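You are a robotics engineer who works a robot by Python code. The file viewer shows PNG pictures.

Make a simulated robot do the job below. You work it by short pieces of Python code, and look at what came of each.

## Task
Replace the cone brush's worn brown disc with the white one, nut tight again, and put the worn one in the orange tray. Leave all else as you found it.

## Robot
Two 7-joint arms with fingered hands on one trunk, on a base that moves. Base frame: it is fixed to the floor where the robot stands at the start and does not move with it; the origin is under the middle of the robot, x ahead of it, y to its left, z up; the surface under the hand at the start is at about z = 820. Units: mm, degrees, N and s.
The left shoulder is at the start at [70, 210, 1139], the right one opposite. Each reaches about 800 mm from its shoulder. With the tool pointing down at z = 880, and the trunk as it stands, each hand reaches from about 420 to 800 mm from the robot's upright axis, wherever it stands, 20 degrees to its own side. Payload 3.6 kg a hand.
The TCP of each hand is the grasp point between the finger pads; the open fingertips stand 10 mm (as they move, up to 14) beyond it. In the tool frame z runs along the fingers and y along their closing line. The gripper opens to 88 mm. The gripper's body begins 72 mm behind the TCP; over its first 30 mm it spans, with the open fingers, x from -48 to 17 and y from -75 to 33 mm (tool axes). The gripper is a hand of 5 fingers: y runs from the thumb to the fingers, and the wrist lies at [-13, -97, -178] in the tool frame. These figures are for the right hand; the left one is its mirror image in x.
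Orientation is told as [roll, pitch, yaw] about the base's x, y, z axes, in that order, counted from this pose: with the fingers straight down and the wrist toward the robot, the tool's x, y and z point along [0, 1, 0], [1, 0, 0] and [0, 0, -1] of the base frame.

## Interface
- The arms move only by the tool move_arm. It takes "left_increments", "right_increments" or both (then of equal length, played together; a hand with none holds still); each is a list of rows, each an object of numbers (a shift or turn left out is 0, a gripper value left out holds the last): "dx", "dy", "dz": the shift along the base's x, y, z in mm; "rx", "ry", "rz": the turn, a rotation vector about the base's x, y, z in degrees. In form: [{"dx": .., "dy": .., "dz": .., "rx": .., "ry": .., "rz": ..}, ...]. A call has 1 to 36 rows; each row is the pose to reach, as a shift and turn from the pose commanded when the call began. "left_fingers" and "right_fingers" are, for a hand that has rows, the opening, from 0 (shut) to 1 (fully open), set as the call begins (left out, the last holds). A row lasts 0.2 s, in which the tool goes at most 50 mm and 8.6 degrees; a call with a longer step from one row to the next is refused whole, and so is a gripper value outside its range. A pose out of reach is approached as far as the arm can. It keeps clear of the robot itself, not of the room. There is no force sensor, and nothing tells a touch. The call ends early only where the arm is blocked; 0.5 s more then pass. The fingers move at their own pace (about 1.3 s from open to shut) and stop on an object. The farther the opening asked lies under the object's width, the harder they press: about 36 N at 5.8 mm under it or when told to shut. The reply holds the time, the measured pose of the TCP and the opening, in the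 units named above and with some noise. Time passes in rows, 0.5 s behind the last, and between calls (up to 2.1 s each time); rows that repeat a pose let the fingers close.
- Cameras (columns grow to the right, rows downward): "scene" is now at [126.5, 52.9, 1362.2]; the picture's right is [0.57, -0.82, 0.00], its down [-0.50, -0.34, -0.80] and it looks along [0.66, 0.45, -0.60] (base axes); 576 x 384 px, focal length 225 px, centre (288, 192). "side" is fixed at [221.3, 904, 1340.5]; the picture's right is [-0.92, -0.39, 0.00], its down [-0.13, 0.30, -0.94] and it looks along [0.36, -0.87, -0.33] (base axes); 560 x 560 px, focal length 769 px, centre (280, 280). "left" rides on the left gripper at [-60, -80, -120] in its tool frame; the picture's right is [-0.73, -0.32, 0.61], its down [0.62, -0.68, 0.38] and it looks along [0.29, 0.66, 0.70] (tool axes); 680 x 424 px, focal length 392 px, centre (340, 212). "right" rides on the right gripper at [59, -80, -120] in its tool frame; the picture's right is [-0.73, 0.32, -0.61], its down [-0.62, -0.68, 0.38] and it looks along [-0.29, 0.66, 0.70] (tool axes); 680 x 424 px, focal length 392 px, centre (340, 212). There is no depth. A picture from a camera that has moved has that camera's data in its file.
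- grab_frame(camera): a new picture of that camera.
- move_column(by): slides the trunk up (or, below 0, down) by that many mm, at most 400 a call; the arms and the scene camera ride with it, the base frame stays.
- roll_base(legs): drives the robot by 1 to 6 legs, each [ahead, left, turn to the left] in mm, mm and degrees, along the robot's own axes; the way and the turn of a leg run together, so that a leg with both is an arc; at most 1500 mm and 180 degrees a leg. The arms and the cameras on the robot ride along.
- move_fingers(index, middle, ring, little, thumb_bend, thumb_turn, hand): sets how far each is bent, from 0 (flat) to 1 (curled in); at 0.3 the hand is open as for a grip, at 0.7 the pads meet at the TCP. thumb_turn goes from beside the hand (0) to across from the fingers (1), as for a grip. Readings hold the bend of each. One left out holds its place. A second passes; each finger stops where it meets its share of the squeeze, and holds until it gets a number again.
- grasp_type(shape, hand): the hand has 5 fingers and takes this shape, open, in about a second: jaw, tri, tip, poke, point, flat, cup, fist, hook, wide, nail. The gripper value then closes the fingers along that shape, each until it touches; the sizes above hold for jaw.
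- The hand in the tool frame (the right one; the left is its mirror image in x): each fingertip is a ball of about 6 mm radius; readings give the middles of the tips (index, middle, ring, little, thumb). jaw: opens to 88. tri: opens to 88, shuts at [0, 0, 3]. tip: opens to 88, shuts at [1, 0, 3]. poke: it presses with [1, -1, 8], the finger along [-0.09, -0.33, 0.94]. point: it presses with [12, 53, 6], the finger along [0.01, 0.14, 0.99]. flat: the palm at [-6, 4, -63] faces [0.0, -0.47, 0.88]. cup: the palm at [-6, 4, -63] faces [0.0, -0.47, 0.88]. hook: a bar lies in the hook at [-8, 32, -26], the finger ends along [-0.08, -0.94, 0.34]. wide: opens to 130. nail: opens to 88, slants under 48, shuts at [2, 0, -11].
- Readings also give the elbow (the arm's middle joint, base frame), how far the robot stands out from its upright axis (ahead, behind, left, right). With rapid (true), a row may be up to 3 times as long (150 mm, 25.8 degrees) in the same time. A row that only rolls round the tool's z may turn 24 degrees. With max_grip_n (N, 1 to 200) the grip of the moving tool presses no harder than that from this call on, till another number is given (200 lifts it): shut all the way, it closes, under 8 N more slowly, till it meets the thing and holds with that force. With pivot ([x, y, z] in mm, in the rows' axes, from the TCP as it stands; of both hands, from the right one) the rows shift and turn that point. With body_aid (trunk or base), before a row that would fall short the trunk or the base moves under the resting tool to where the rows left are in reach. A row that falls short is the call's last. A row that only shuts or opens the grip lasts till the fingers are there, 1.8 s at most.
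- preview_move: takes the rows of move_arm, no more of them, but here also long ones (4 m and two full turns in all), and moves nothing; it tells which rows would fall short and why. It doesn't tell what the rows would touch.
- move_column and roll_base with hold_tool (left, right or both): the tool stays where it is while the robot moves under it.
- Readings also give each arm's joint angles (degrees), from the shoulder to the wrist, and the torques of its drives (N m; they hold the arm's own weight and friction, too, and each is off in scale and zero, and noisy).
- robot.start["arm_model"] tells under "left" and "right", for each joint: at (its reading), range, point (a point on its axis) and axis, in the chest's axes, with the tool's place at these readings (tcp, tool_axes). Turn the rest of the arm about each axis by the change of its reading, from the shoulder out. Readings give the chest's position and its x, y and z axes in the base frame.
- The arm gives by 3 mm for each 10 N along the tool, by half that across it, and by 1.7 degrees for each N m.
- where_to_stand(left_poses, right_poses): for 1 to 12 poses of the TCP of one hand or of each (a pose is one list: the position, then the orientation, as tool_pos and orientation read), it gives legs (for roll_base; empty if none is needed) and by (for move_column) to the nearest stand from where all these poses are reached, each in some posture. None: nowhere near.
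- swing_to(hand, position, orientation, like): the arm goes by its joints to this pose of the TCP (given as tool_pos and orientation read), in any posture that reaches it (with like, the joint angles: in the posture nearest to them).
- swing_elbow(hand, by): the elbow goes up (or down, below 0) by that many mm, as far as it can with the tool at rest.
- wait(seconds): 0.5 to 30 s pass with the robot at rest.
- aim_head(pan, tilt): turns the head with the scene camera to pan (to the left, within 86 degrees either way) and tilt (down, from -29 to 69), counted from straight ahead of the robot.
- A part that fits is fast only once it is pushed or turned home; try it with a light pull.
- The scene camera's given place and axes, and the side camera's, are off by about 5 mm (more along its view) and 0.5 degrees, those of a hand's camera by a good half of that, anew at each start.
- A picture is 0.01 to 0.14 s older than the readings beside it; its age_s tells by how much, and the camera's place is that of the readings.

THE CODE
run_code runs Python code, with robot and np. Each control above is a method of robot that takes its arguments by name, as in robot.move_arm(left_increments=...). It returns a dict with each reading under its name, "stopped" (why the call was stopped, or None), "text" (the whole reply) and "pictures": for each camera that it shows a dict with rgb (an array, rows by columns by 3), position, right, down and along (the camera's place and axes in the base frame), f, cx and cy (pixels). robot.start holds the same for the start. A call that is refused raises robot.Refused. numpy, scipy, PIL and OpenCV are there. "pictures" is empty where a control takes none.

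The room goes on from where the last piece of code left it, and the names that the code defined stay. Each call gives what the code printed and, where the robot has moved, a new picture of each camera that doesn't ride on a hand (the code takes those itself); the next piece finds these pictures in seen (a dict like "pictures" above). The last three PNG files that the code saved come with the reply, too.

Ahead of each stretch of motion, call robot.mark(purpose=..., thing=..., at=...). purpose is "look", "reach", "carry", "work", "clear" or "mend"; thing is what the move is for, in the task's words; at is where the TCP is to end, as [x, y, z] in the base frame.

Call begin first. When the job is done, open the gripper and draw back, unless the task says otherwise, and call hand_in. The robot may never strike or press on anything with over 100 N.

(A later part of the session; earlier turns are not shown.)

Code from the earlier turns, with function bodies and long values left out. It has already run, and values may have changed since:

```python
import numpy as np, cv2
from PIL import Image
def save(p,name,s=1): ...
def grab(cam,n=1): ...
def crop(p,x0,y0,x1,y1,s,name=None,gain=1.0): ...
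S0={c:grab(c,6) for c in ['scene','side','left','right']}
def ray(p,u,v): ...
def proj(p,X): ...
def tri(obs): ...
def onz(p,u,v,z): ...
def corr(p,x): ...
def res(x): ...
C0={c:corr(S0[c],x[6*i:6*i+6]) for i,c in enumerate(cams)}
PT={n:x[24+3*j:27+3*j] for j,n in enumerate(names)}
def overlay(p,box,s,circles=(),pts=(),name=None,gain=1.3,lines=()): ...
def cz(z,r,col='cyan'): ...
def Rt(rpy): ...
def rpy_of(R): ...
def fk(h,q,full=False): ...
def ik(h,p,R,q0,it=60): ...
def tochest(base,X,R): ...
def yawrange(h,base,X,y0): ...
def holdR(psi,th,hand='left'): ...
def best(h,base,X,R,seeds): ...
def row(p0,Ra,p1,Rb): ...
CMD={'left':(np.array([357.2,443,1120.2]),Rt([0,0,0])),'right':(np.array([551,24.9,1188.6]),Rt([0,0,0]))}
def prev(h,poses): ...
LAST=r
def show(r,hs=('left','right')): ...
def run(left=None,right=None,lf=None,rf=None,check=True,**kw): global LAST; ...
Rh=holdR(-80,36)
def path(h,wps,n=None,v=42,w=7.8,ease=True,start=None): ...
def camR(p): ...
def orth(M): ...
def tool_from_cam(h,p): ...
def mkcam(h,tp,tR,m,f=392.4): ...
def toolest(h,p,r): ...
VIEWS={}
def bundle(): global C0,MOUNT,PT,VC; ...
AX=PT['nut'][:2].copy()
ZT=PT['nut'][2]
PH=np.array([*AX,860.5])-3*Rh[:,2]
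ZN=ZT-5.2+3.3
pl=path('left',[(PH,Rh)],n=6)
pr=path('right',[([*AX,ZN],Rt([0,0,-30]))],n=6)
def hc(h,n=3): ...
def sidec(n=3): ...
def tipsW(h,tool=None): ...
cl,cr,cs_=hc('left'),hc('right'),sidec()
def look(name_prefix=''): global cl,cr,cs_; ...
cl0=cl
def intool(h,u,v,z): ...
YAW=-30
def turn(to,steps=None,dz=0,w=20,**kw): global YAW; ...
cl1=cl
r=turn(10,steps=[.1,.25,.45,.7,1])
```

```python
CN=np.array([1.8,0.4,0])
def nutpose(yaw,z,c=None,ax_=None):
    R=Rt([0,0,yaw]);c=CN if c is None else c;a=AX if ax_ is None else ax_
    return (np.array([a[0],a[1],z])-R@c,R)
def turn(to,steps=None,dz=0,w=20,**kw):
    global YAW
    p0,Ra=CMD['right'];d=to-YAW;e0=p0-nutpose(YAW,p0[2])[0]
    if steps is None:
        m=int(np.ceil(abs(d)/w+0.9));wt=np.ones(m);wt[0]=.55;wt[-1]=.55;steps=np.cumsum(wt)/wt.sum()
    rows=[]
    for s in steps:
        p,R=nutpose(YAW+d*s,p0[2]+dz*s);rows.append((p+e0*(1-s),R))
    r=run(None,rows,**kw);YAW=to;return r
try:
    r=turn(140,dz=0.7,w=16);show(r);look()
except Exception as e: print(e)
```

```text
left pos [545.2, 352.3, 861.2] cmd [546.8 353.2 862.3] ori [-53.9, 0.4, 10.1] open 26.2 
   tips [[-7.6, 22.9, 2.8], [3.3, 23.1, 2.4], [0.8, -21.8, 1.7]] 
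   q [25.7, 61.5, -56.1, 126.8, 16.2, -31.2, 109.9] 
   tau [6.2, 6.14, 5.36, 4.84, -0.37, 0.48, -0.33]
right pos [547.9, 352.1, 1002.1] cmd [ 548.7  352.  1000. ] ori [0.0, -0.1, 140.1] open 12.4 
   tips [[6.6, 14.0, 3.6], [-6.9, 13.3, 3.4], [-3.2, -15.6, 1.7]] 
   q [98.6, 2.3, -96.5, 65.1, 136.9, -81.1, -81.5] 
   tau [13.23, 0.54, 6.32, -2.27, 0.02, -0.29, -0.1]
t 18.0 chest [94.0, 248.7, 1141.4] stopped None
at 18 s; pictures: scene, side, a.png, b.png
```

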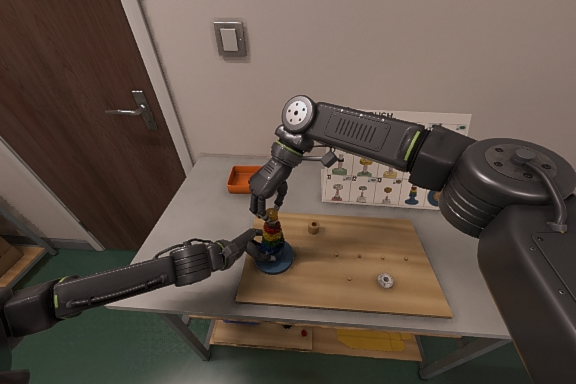

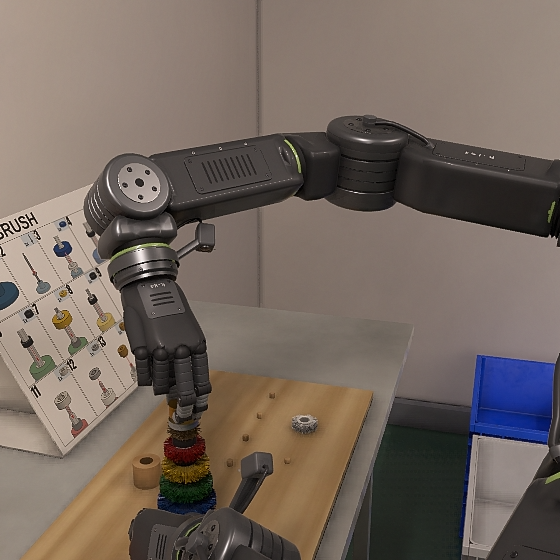

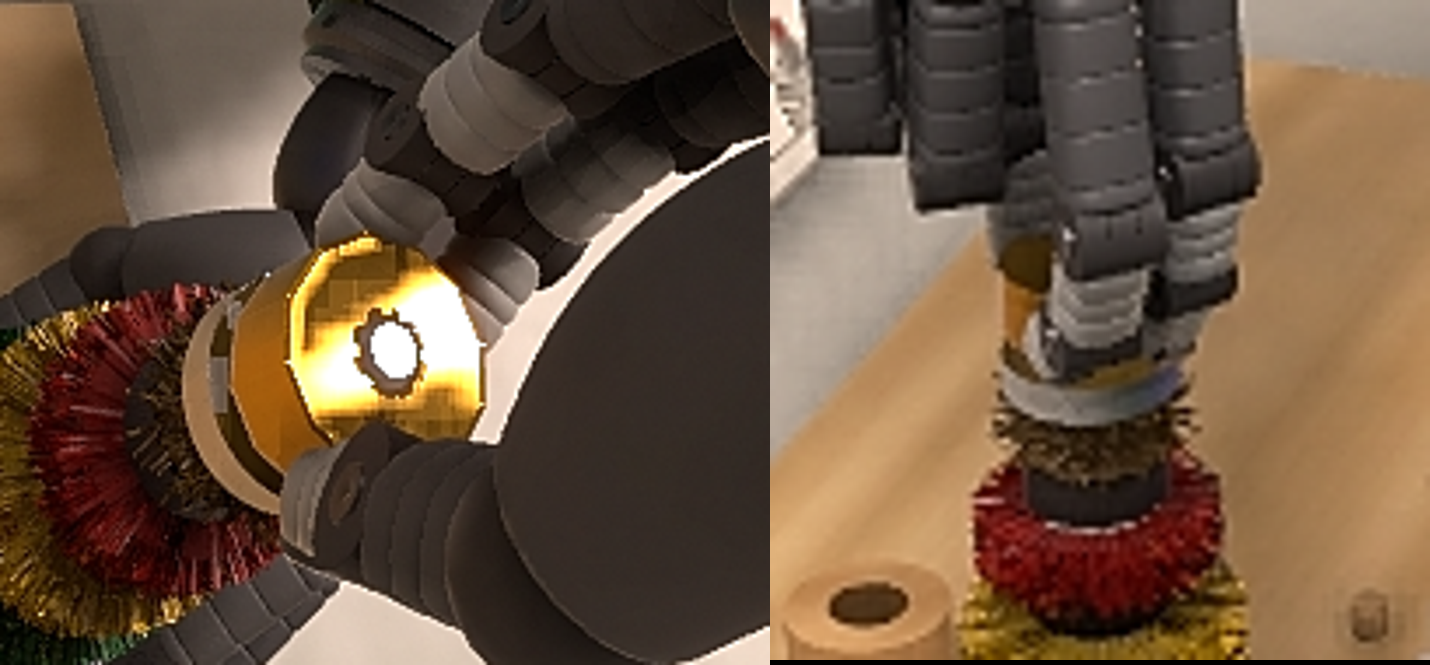

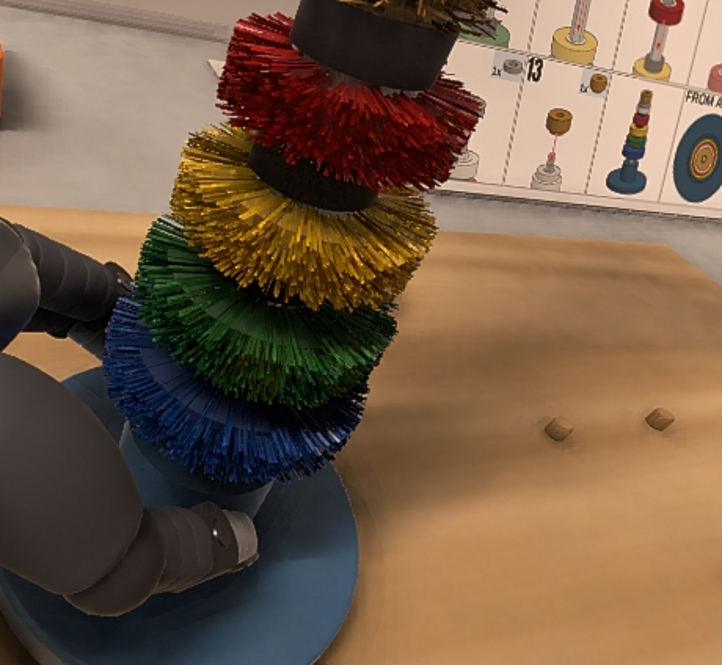

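```python
def rect(c,center,half,res=0.1,gain=1.6):
    n=int(2*half/res);g=(np.arange(n)-n/2+.5)*res
    Yg,Xg=np.meshgrid(-g,-g)
    X=np.stack([center[0]+Xg,center[1]+Yg,np.full_like(Xg,center[2])],-1)
    uv=proj(c,X).astype(np.float32)-0.5
    return np.clip(cv2.remap(np.asarray(c['rgb'],np.float32),uv[...,0],uv[...,1],cv2.INTER_CUBIC)*gain,0,255).astype(np.uint8)
def side_by(ims,name):
    ims=[Image.fromarray(i) if isinstance(i,np.ndarray) else i for i in ims]
    im=Image.new('RGB',(sum(i.width for i in ims),max(i.height for i in ims)));x=0
    for i in ims: im.paste(i,(x,0));x+=i.width
    im.save(name)
side_by([crop(c,340,0,560,210,3.2,gain=1.6) for c in(cl0,cl)],'a.png')
side_by([crop(c,150,390,220,490,9,gain=1.6) for c in(S0['side'],cs_)],'b.png')
crop(cr,260,240,380,350,9,'c.png',1.0)
```

```text
at 18 s; pictures: a.png, b.png, c.png
```

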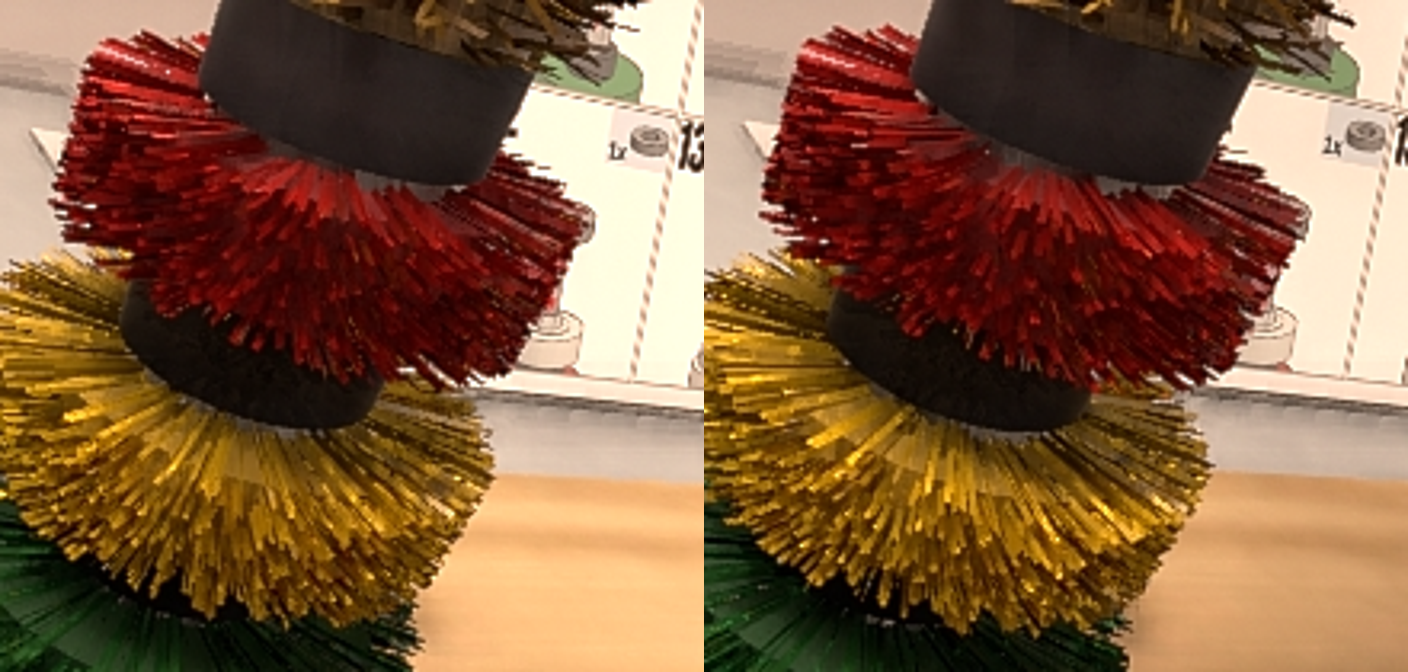

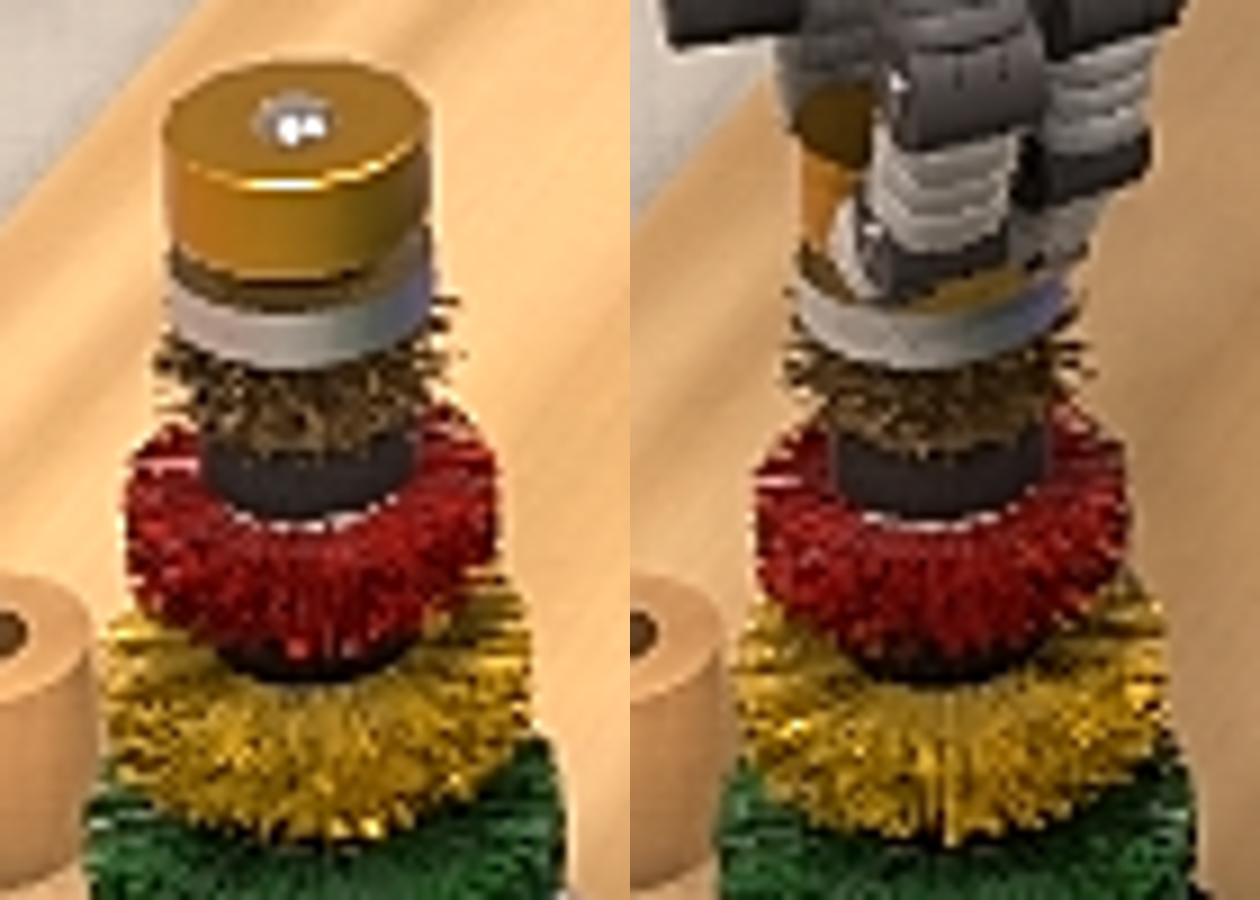

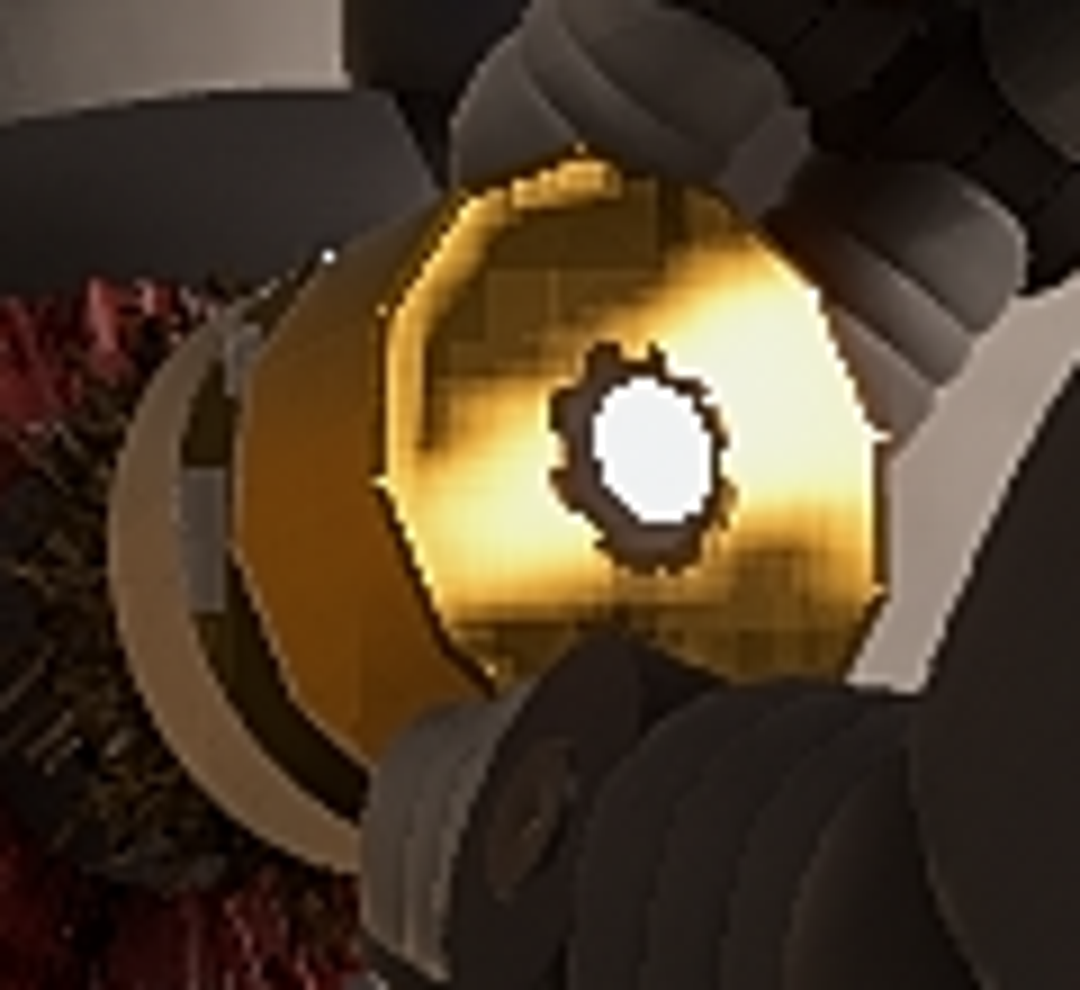

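```python
from scipy.ndimage import gaussian_filter, gaussian_filter1d
def unwrap(c,axy,z,rs,angs):
    A,Rr_=np.meshgrid(np.radians(angs),rs)
    X=np.stack([axy[0]+Rr_*np.cos(A),axy[1]+Rr_*np.sin(A),np.full_like(A,z)],-1)
    uv=proj(c,X).astype(np.float32)-.5
    return cv2.remap(np.asarray(c['rgb'],np.float32),uv[...,0],uv[...,1],cv2.INTER_LINEAR)
def stackturn(c0,c1,a0=None,a1=None,mid=158):
    a0=AX if a0 is None else a0;a1=AX if a1 is None else a1
    angs=np.arange(mid-75,mid+75,.25);tot=0;ims=[]
    for z,r0,r1 in[(ZT-41,13,19),(ZT-61,16,22),(ZT-81,19,25),(ZT-101,22,28)]:
        U=[unwrap(c,a,z,np.arange(r0,r1,.1),angs) for c,a in((c0,a0),(c1,a1))];ims.append(np.vstack(U+[np.zeros((10,len(angs),3))]))
        G=[np.log(u.sum(2)+10) for u in U];G=[gaussian_filter(g,2)-gaussian_filter(g,14) for g in G]
        sh=np.arange(-200,201);cc=[]
        for s in sh:
            a,b=(G[0][:,:len(angs)-s],G[1][:,s:]) if s>=0 else (G[0][:,-s:],G[1][:,:s])
            cc.append((a*b).sum()/np.sqrt((a*a).sum()*(b*b).sum()))
        cc=np.array(cc);tot=tot+cc;print('  z',round(z),sh[cc.argmax()]/4,cc.max().round(2),end=';')
    print(' all',sh[tot.argmax()]/4,(tot.max()/4).round(2))
    return np.vstack(ims)
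stackturn(cl0,cl1)
u=stackturn(cl0,cl);Image.fromarray(np.clip(u*2,0,255).astype(np.uint8)).resize((1200,1040)).save('a.png')
```

```text
z 961 -7.0 0.2;  z 941 -5.25 0.48;  z 921 -4.5 0.57;  z 901 -4.0 0.66; all -4.25 0.39
  z 961 -6.25 0.18;  z 941 -14.0 0.27;  z 921 14.25 0.18;  z 901 -22.0 0.25; all -22.25 0.15
at 18 s; pictures: a.png
```

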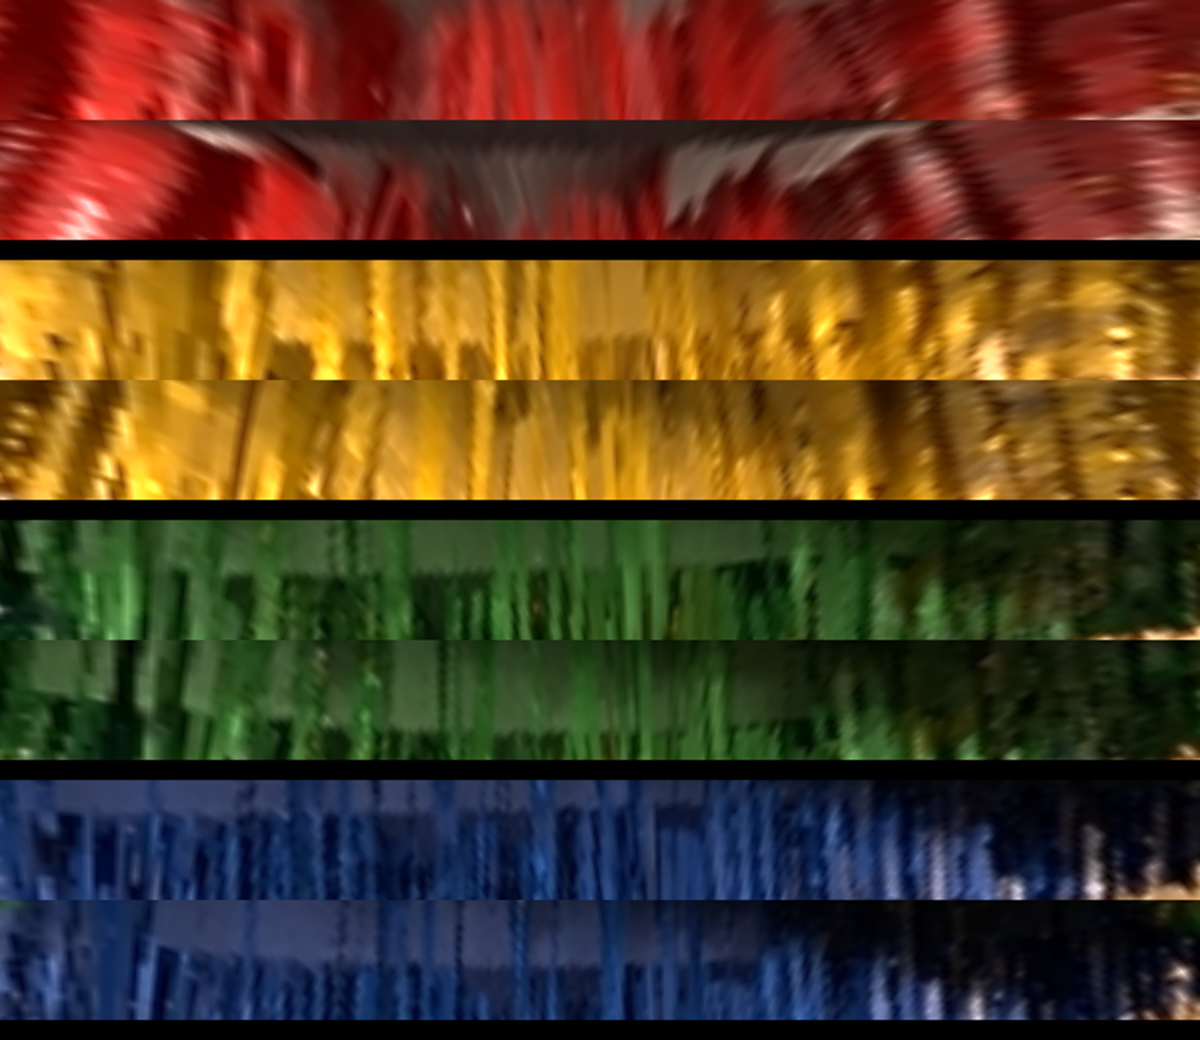

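```python
def stackturn(c0,c1,mid=158,rng=60,verbose=True):
    angs=np.arange(mid-70,mid+70,.5);L_=[(ZT-61,16,22),(ZT-81,19,25),(ZT-101,22,28)]
    def G(c,a,dz=0):
        U=np.vstack([unwrap(c,a,z+dz,np.arange(r0,r1,.25),angs) for z,r0,r1 in L_]);g=np.log(U.sum(2)+10)
        return gaussian_filter1d(g,1,axis=1)-gaussian_filter1d(g,6,axis=1)
    g0=G(c0,AX);out=[];n=len(angs);F0=np.fft.rfft(g0,2*n,axis=1);sh=np.arange(-2*rng,2*rng+1)
    for dx in np.arange(-4,4.1,.5):
        for dy in np.arange(-4,4.1,.5):
            for dz in (-2,-1,0,1,2):
                g1=G(c1,AX+[dx,dy],dz);cc=np.fft.irfft((np.conj(F0)*np.fft.rfft(g1,2*n,axis=1)).sum(0))[sh]/(g0.std()*g1.std()*len(g0)*(n-abs(sh)))
                out.append((round(float(cc.max()),2),sh[cc.argmax()]/2,dx,dy,dz))
    out.sort(reverse=True)
    if verbose: print([tuple(map(float,o)) for o in out[:3]],'next other',[tuple(map(float,o)) for o in out if abs(o[1]-out[0][1])>6][:1])
    return out[0][1]
stackturn(cl0,cl1);stackturn(cl0,cl)
```

```text
[(0.62, -2.5, 0.5, 1.0, 0.0), (0.62, -3.0, 0.5, 0.5, 0.0), (0.56, -2.5, -1.0, 1.5, 1.0)] next other [(0.29, -10.5, 3.0, -3.0, -1.0)]
[(0.55, 7.5, -1.0, -0.5, -1.0), (0.53, 8.5, -1.0, 0.0, -1.0), (0.46, 8.0, -2.5, 0.5, 0.0)] next other [(0.31, 1.0, 0.5, -4.0, -2.0)]
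at 18 s; pictures: none, as the robot has not moved
```

```python
CN=np.array([1.2,0.4,0])
def windback(to,z,rf=0.46,hold=2,w=23):
    global YAW
    p0,Ra=CMD['right'];d=to-YAW;e0=p0-nutpose(YAW,p0[2])[0]
    m=int(np.ceil(abs(d)/w+0.9));wt=np.ones(m);wt[0]=.55;wt[-1]=.55
    rows=[CMD['right']]*hold
    for s in np.cumsum(wt)/wt.sum():
        p,R=nutpose(YAW+d*s,p0[2]+(z-p0[2])*s);rows.append((p+e0*(1-s),R))
    r=run(None,rows,rf=rf);YAW=to;return r
robot.mark(purpose='work',thing='nut',at=[*map(float,AX),float(ZN)])
r=windback(-30,999.8,hold=3);show(r);look();stackturn(cl0,cl)
side_by([crop(c,160,390,210,450,14,gain=1.6) for c in(S0['side'],cs_)],'b.png')
```

```text
left pos [545.1, 353.2, 861.4] cmd [546.8 353.2 862.3] ori [-53.8, 0.1, 10.1] open 26.2 
   tips [[-8.9, 23.4, 2.7], [8.0, 22.5, 3.0], [-2.3, -21.9, 2.6]] 
   q [25.9, 61.7, -56.1, 127.2, 16.1, -31.4, 109.8] 
   tau [8.14, 3.91, 6.64, 7.42, -0.19, 1.35, 0.03]
right pos [546.0, 348.5, 1000.4] cmd [546.3 350.  999.8] ori [-0.1, 0.0, 9.4] open 40.6 
   tips [[6.7, 25.7, 4.0], [-6.8, 26.6, 3.4], [-1.2, -27.0, 2.2]] 
   q [149.6, -16.2, -136.0, 106.2, 102.3, -30.2, 99.7] 
   tau [7.49, 7.18, 2.81, -5.69, -0.25, -0.15, -0.01]
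t 22.0 chest [94.1, 249.2, 1138.6] stopped None
[(0.59, 6.0, -1.0, -0.5, 0.0), (0.58, 5.0, -1.0, -1.0, 0.0), (0.51, 4.0, -1.5, -1.5, 0.0)] next other [(0.26, 12.5, 4.0, 0.0, -2.0)]
at 22 s; pictures: scene, side, a.png, b.png
```

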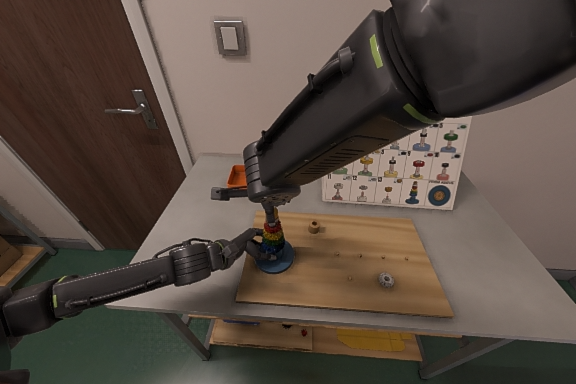

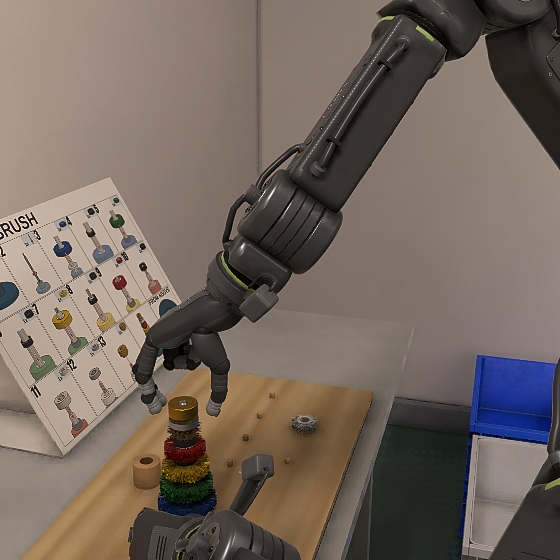

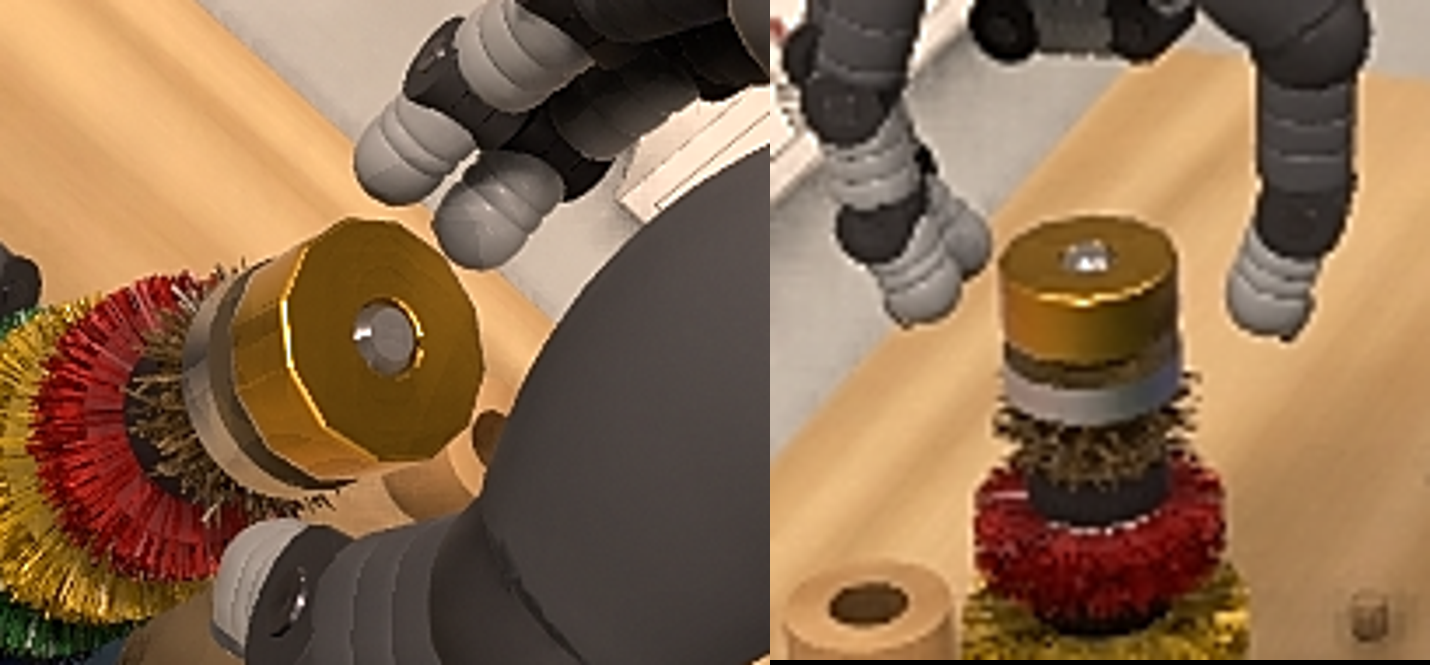

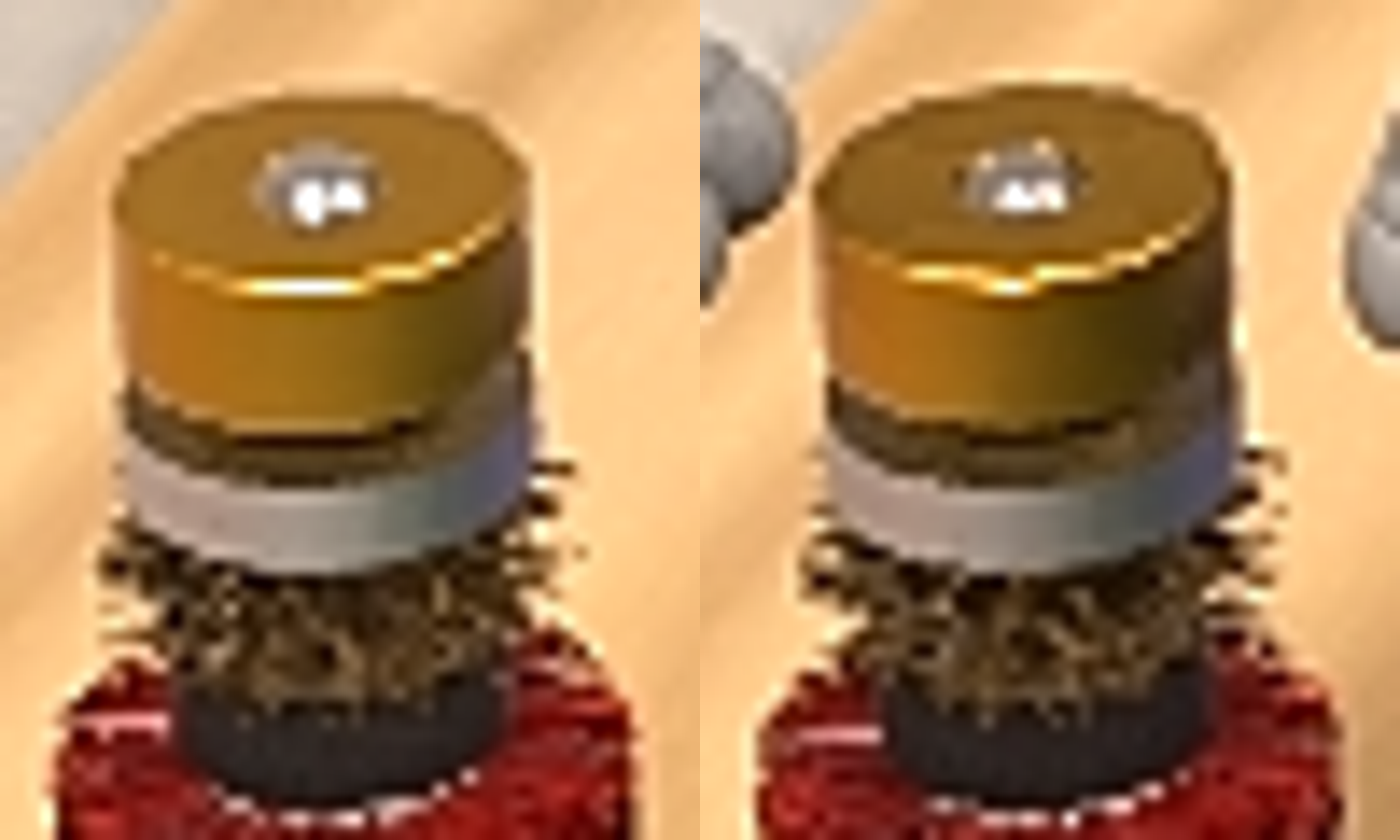

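```python
print(LAST['text'])
```

```text
t: 22.0
left_tool_pos: [545.1, 353.2, 861.4]
left_orientation: [-53.8, 0.1, 10.1]
left_opening: 26.2
left_shape: tri
left_bend: [0.54, 0.55, 1.0, 1.0, 0.55, 1.0]
left_fingertips: [[-8.9, 23.4, 2.7], [8.0, 22.5, 3.0], [22.8, -4.1, -55.6], [31.4, -5.2, -58.7], [-2.3, -21.9, 2.6]]
left_joint angles: [25.9, 61.7, -56.1, 127.2, 16.1, -31.4, 109.8]
left_joint torques: [8.14, 3.91, 6.64, 7.42, -0.19, 1.35, 0.03]
left_elbow: [247.5, 714.9, 997.9]
right_tool_pos: [546.0, 348.5, 1000.4]
right_orientation: [-0.1, 0.0, 9.4]
right_opening: 40.6
right_shape: tri
right_bend: [0.51, 0.51, 0.95, 0.96, 0.5, 1.0]
right_fingertips: [[6.7, 25.7, 4.0], [-6.8, 26.6, 3.4], [-21.1, -5.1, -47.0], [-31.1, -6.9, -51.7], [-1.2, -27.0, 2.2]]
right_joint angles: [149.6, -16.2, -136.0, 106.2, 102.3, -30.2, 99.7]
right_joint torques: [7.49, 7.18, 2.81, -5.69, -0.25, -0.15, -0.01]
right_elbow: [324.6, 142.9, 1378.7]
right hand out of reach, approached as far as the arm can: row 10 (row 10: the arm would meet the robot's body; short by 0.0 mm and 7.0 degrees)
right joints allow a turn about the tool's z of: [0.0, -130.0]
trunk travel left (down, up): [-675.0, 265.0]
robot x, y, heading: [89.5, 246.9, 0.1]
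stands out: [512.0, 267.0, 544.0, 274.0]
chest position: [94.1, 249.2, 1138.6]
chest axes: [[1.0, 0.0, -0.0027], [0.0, 1.0, -0.0022], [0.0027, 0.0022, 1.0]]
head pan, tilt: [10.1, 42.1]
at 22 s; pictures: none, as the robot has not moved
```

```python
print(robot.preview_move(right_increments=[dict(dx=0)])['text'])
tp,tR=cr['tool'];print(tp,rpy_of(tR),tipsW('right',cr['tool']).round(1))
YAW=9.4;CMD['right']=(nutpose(YAW,999.8)[0],Rt([0,0,YAW]))
print(CMD['right'][0],[ (CMD['right'][0]+CMD['right'][1]@np.array(t)).round(1) for t in LAST['right_fingertips']])
for top in(140,150,160):
    print(top,robot.preview_move(right_increments=[row(*CMD['right'],*nutpose(y,1000)) for y in np.linspace(YAW,top,10)[1:]])['text'].split('\n')[0])
```

```text
every row is in reach
right fingertips at the last pose, as now bent (base frame): [[571.0, 360.0, 997.0], [574.0, 347.0, 997.0], [544.0, 327.0, 1048.0], [545.0, 317.0, 1053.0], [520.0, 344.0, 999.0]]
[ 546.01760288  348.72699125 1000.76332983] [-0.11928345  0.07804952  9.44161091] [[570.3 359.5 996.7]
 [573.4 346.4 997.3]
 [519.6 343.1 998.6]]
[547.04529673 349.58985224 999.8       ] [array([571.3, 360.4, 995.8]), array([574.4, 347.2, 996.4]), array([ 545.5,  327.9, 1046.8]), array([ 545.3,  317.8, 1051.5]), array([520.6, 344. , 997.6])]
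140 every row is in reach
150 every row is in reach
160 right hand would fall short: row 9 (row 9: joint 5, 6 at its end (1 is at the shoulder); short by 1.0 mm and 11.0 degrees; the last pose is in reach with the trunk moved by 100.0 mm; with body_aid the robot looks for a place from which the rows are in reach)
at 22 s; pictures: scene, side
```

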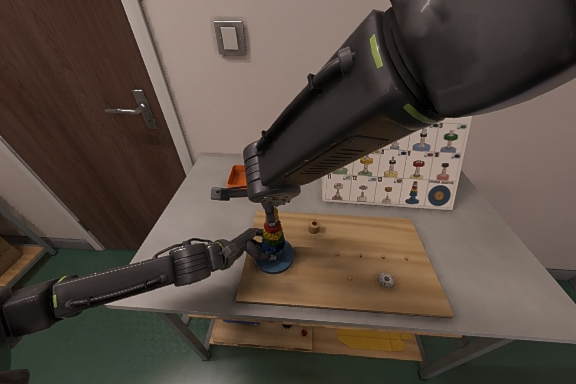

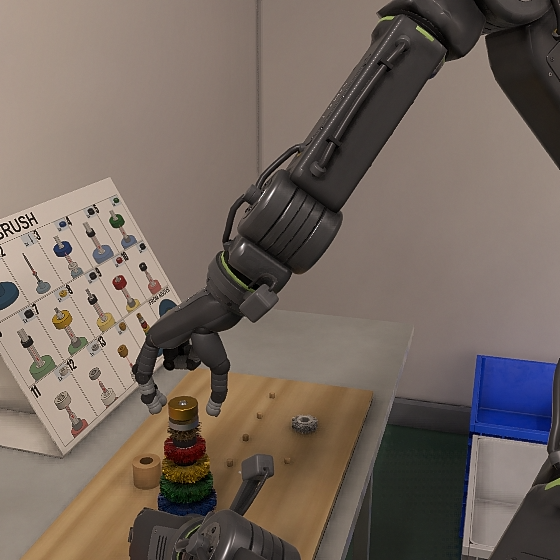

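```python
CMD['right']=(np.array([546.2,348.9,1000.8]),Rt([0,0,YAW]))
robot.mark(purpose='work',thing='nut',at=[*map(float,AX),1001.])
r=run(None,[nutpose(YAW,1000.3)],rf=0,max_grip_n=15);show(r,['right']);crA=hc('right')
r=turn(147,dz=1.0,w=18);show(r);look();print([l for l in r['text'].split('\n') if 'reach' in l or 'allow' in l])
side_by([crop(c,250,240,370,350,5.8,gain=1.5) for c in(crA,cr)],'b.png')
```

```text
right pos [547.3, 350.8, 1001.0] cmd [ 547.   349.6 1000.3] ori [-0.3, 0.1, 9.5] open 21.4 
   tips [[6.5, 17.6, 3.7], [-7.3, 15.5, 4.0], [0.0, -18.7, 3.0]] 
   q [148.2, -15.4, -135.1, 105.7, 100.8, -31.9, 100.0] 
   tau [6.94, 7.76, 2.81, -5.3, -0.3, -0.07, 0.0]
t 22.8 chest [94.2, 249.1, 1138.6] stopped None
left pos [546.4, 352.5, 862.4] cmd [546.8 353.2 862.3] ori [-53.8, 0.2, 10.2] open 25.9 
   tips [[-8.9, 23.4, 2.7], [9.1, 22.8, 2.6], [0.3, -21.7, 1.8]] 
   q [26.1, 61.8, -56.0, 127.5, 16.4, -31.7, 109.9] 
   tau [6.97, 4.59, 6.01, 5.67, -0.32, 0.98, -0.15]
right pos [548.8, 351.9, 1000.5] cmd [ 548.2  351.6 1001.3] ori [0.1, -0.2, 147.1] open 18.2 
   tips [[7.7, 15.2, 3.7], [-8.5, 13.5, 2.0], [0.0, -17.5, 1.8]] 
   q [110.4, -4.4, -118.0, 59.9, 160.8, -80.5, -99.5] 
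   tau [13.05, 2.97, 5.53, -4.17, 0.01, 0.28, -0.07]
t 25.5 chest [94.7, 248.7, 1137.6] stopped None
["right joints allow a turn about the tool's z of: [100.0, 0.0]"]
at 25 s; pictures: scene, side, a.png, b.png
```

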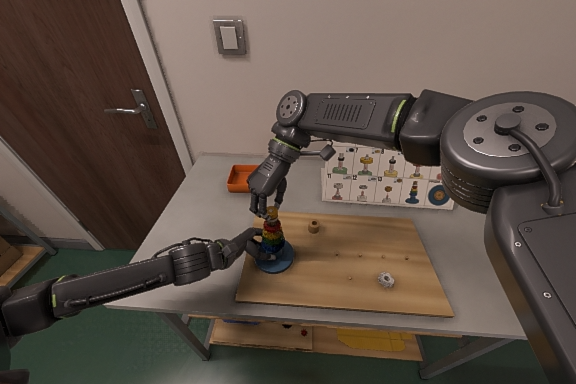

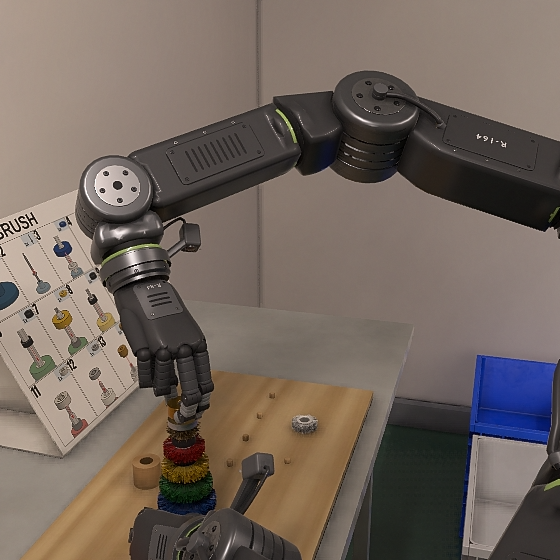

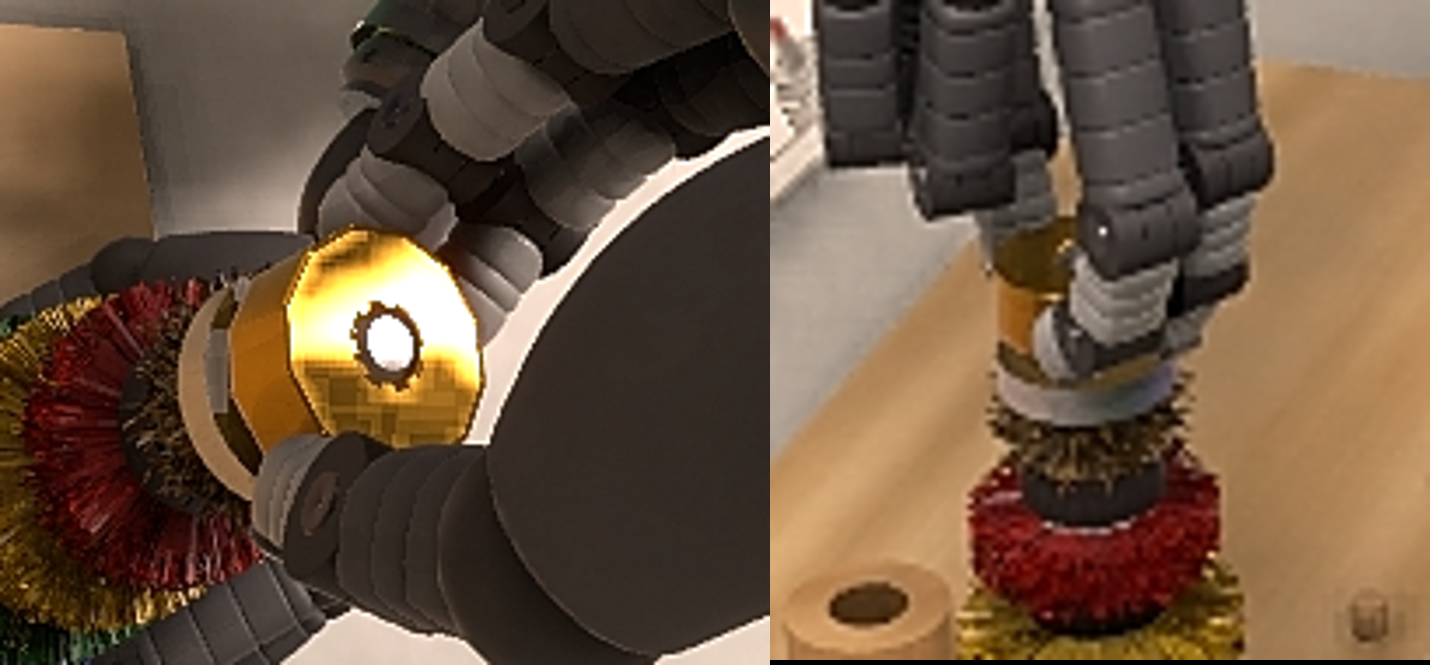

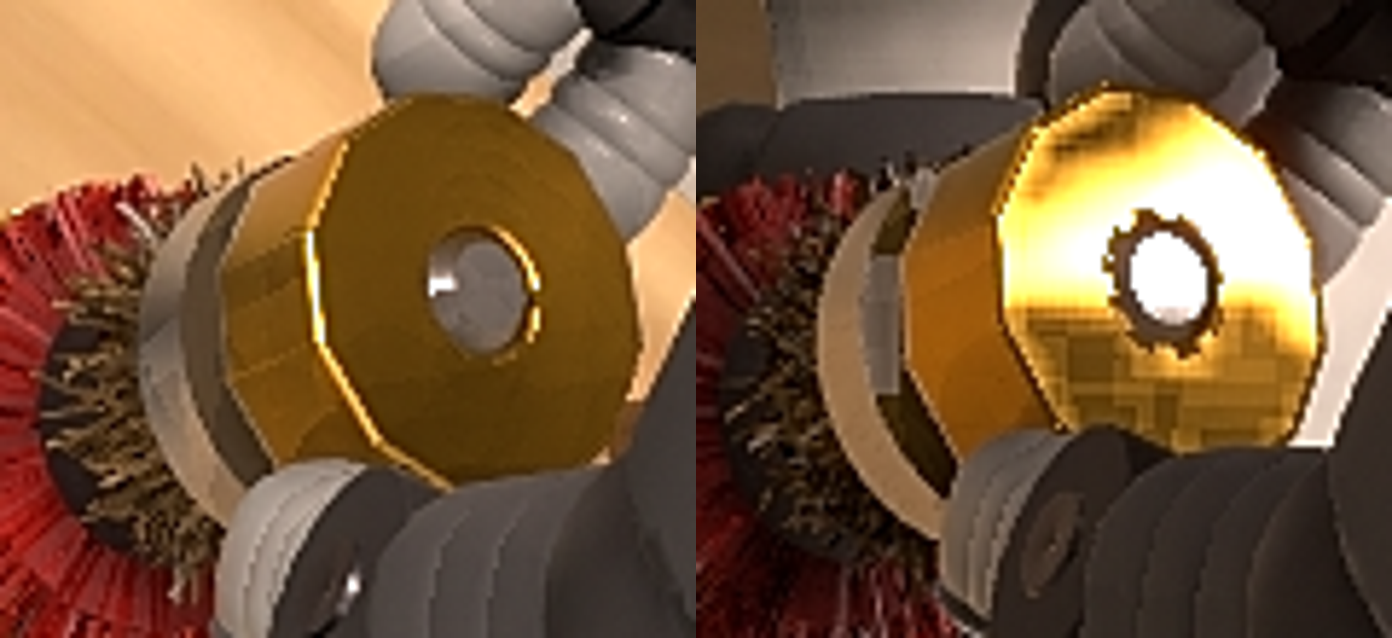

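```python
def short(r): return [l for l in r['text'].split('\n') if 'out of reach' in l or 'short' in l]
def resync(r,h='right'):
    global YAW
    if short(r):
        print(short(r));c=hc(h);tp,tR=c['tool'];y=rpy_of(tR)[2];CMD[h]=(tp,Rt([0,0,y]))
        if h=='right':YAW=y
        return True
    return False
r=windback(10,1000.7,hold=2,w=20);resync(r);show(r);look();stackturn(cl0,cl)
side_by([crop(c,160,390,210,450,14,gain=1.6) for c in(S0['side'],cs_)],'b.png')
print([l for l in r['text'].split('\n') if 'allow' in l or 'elbow' in l])
```

```text
left pos [544.9, 352.4, 862.1] cmd [546.8 353.2 862.3] ori [-54.0, 0.2, 10.3] open 26.5 
   tips [[-4.5, 23.7, 3.2], [9.1, 22.8, 2.6], [0.2, -22.2, 1.2]] 
   q [25.9, 61.6, -55.9, 127.3, 16.0, -31.6, 110.2] 
   tau [6.22, 6.52, 4.76, 4.51, -0.17, 0.56, -0.26]
right pos [546.2, 348.8, 1001.5] cmd [ 547.1  349.6 1000.7] ori [-0.2, 0.0, 10.3] open 40.8 
   tips [[7.8, 27.0, 3.5], [-7.7, 26.1, 3.3], [0.3, -27.4, 2.7]] 
   q [137.7, -6.4, -126.3, 105.9, 88.7, -45.4, 101.7] 
   tau [7.82, 4.78, 4.62, -5.16, -0.32, -0.16, -0.03]
t 29.2 chest [92.4, 248.1, 1139.0] stopped None
[(0.63, 6.0, -1.5, -1.0, -1.0), (0.58, 5.0, -1.5, -1.5, -1.0), (0.55, 7.0, -1.5, -0.5, -1.0)] next other [(0.27, 12.5, 2.0, 0.5, -2.0)]
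['left_elbow: [249.2, 713.3, 996.1]', 'right_elbow: [375.4, 93.2, 1349.0]', "right joints allow a turn about the tool's z of: [30.0, -130.0]"]
at 29 s; pictures: scene, side, a.png, b.png
```

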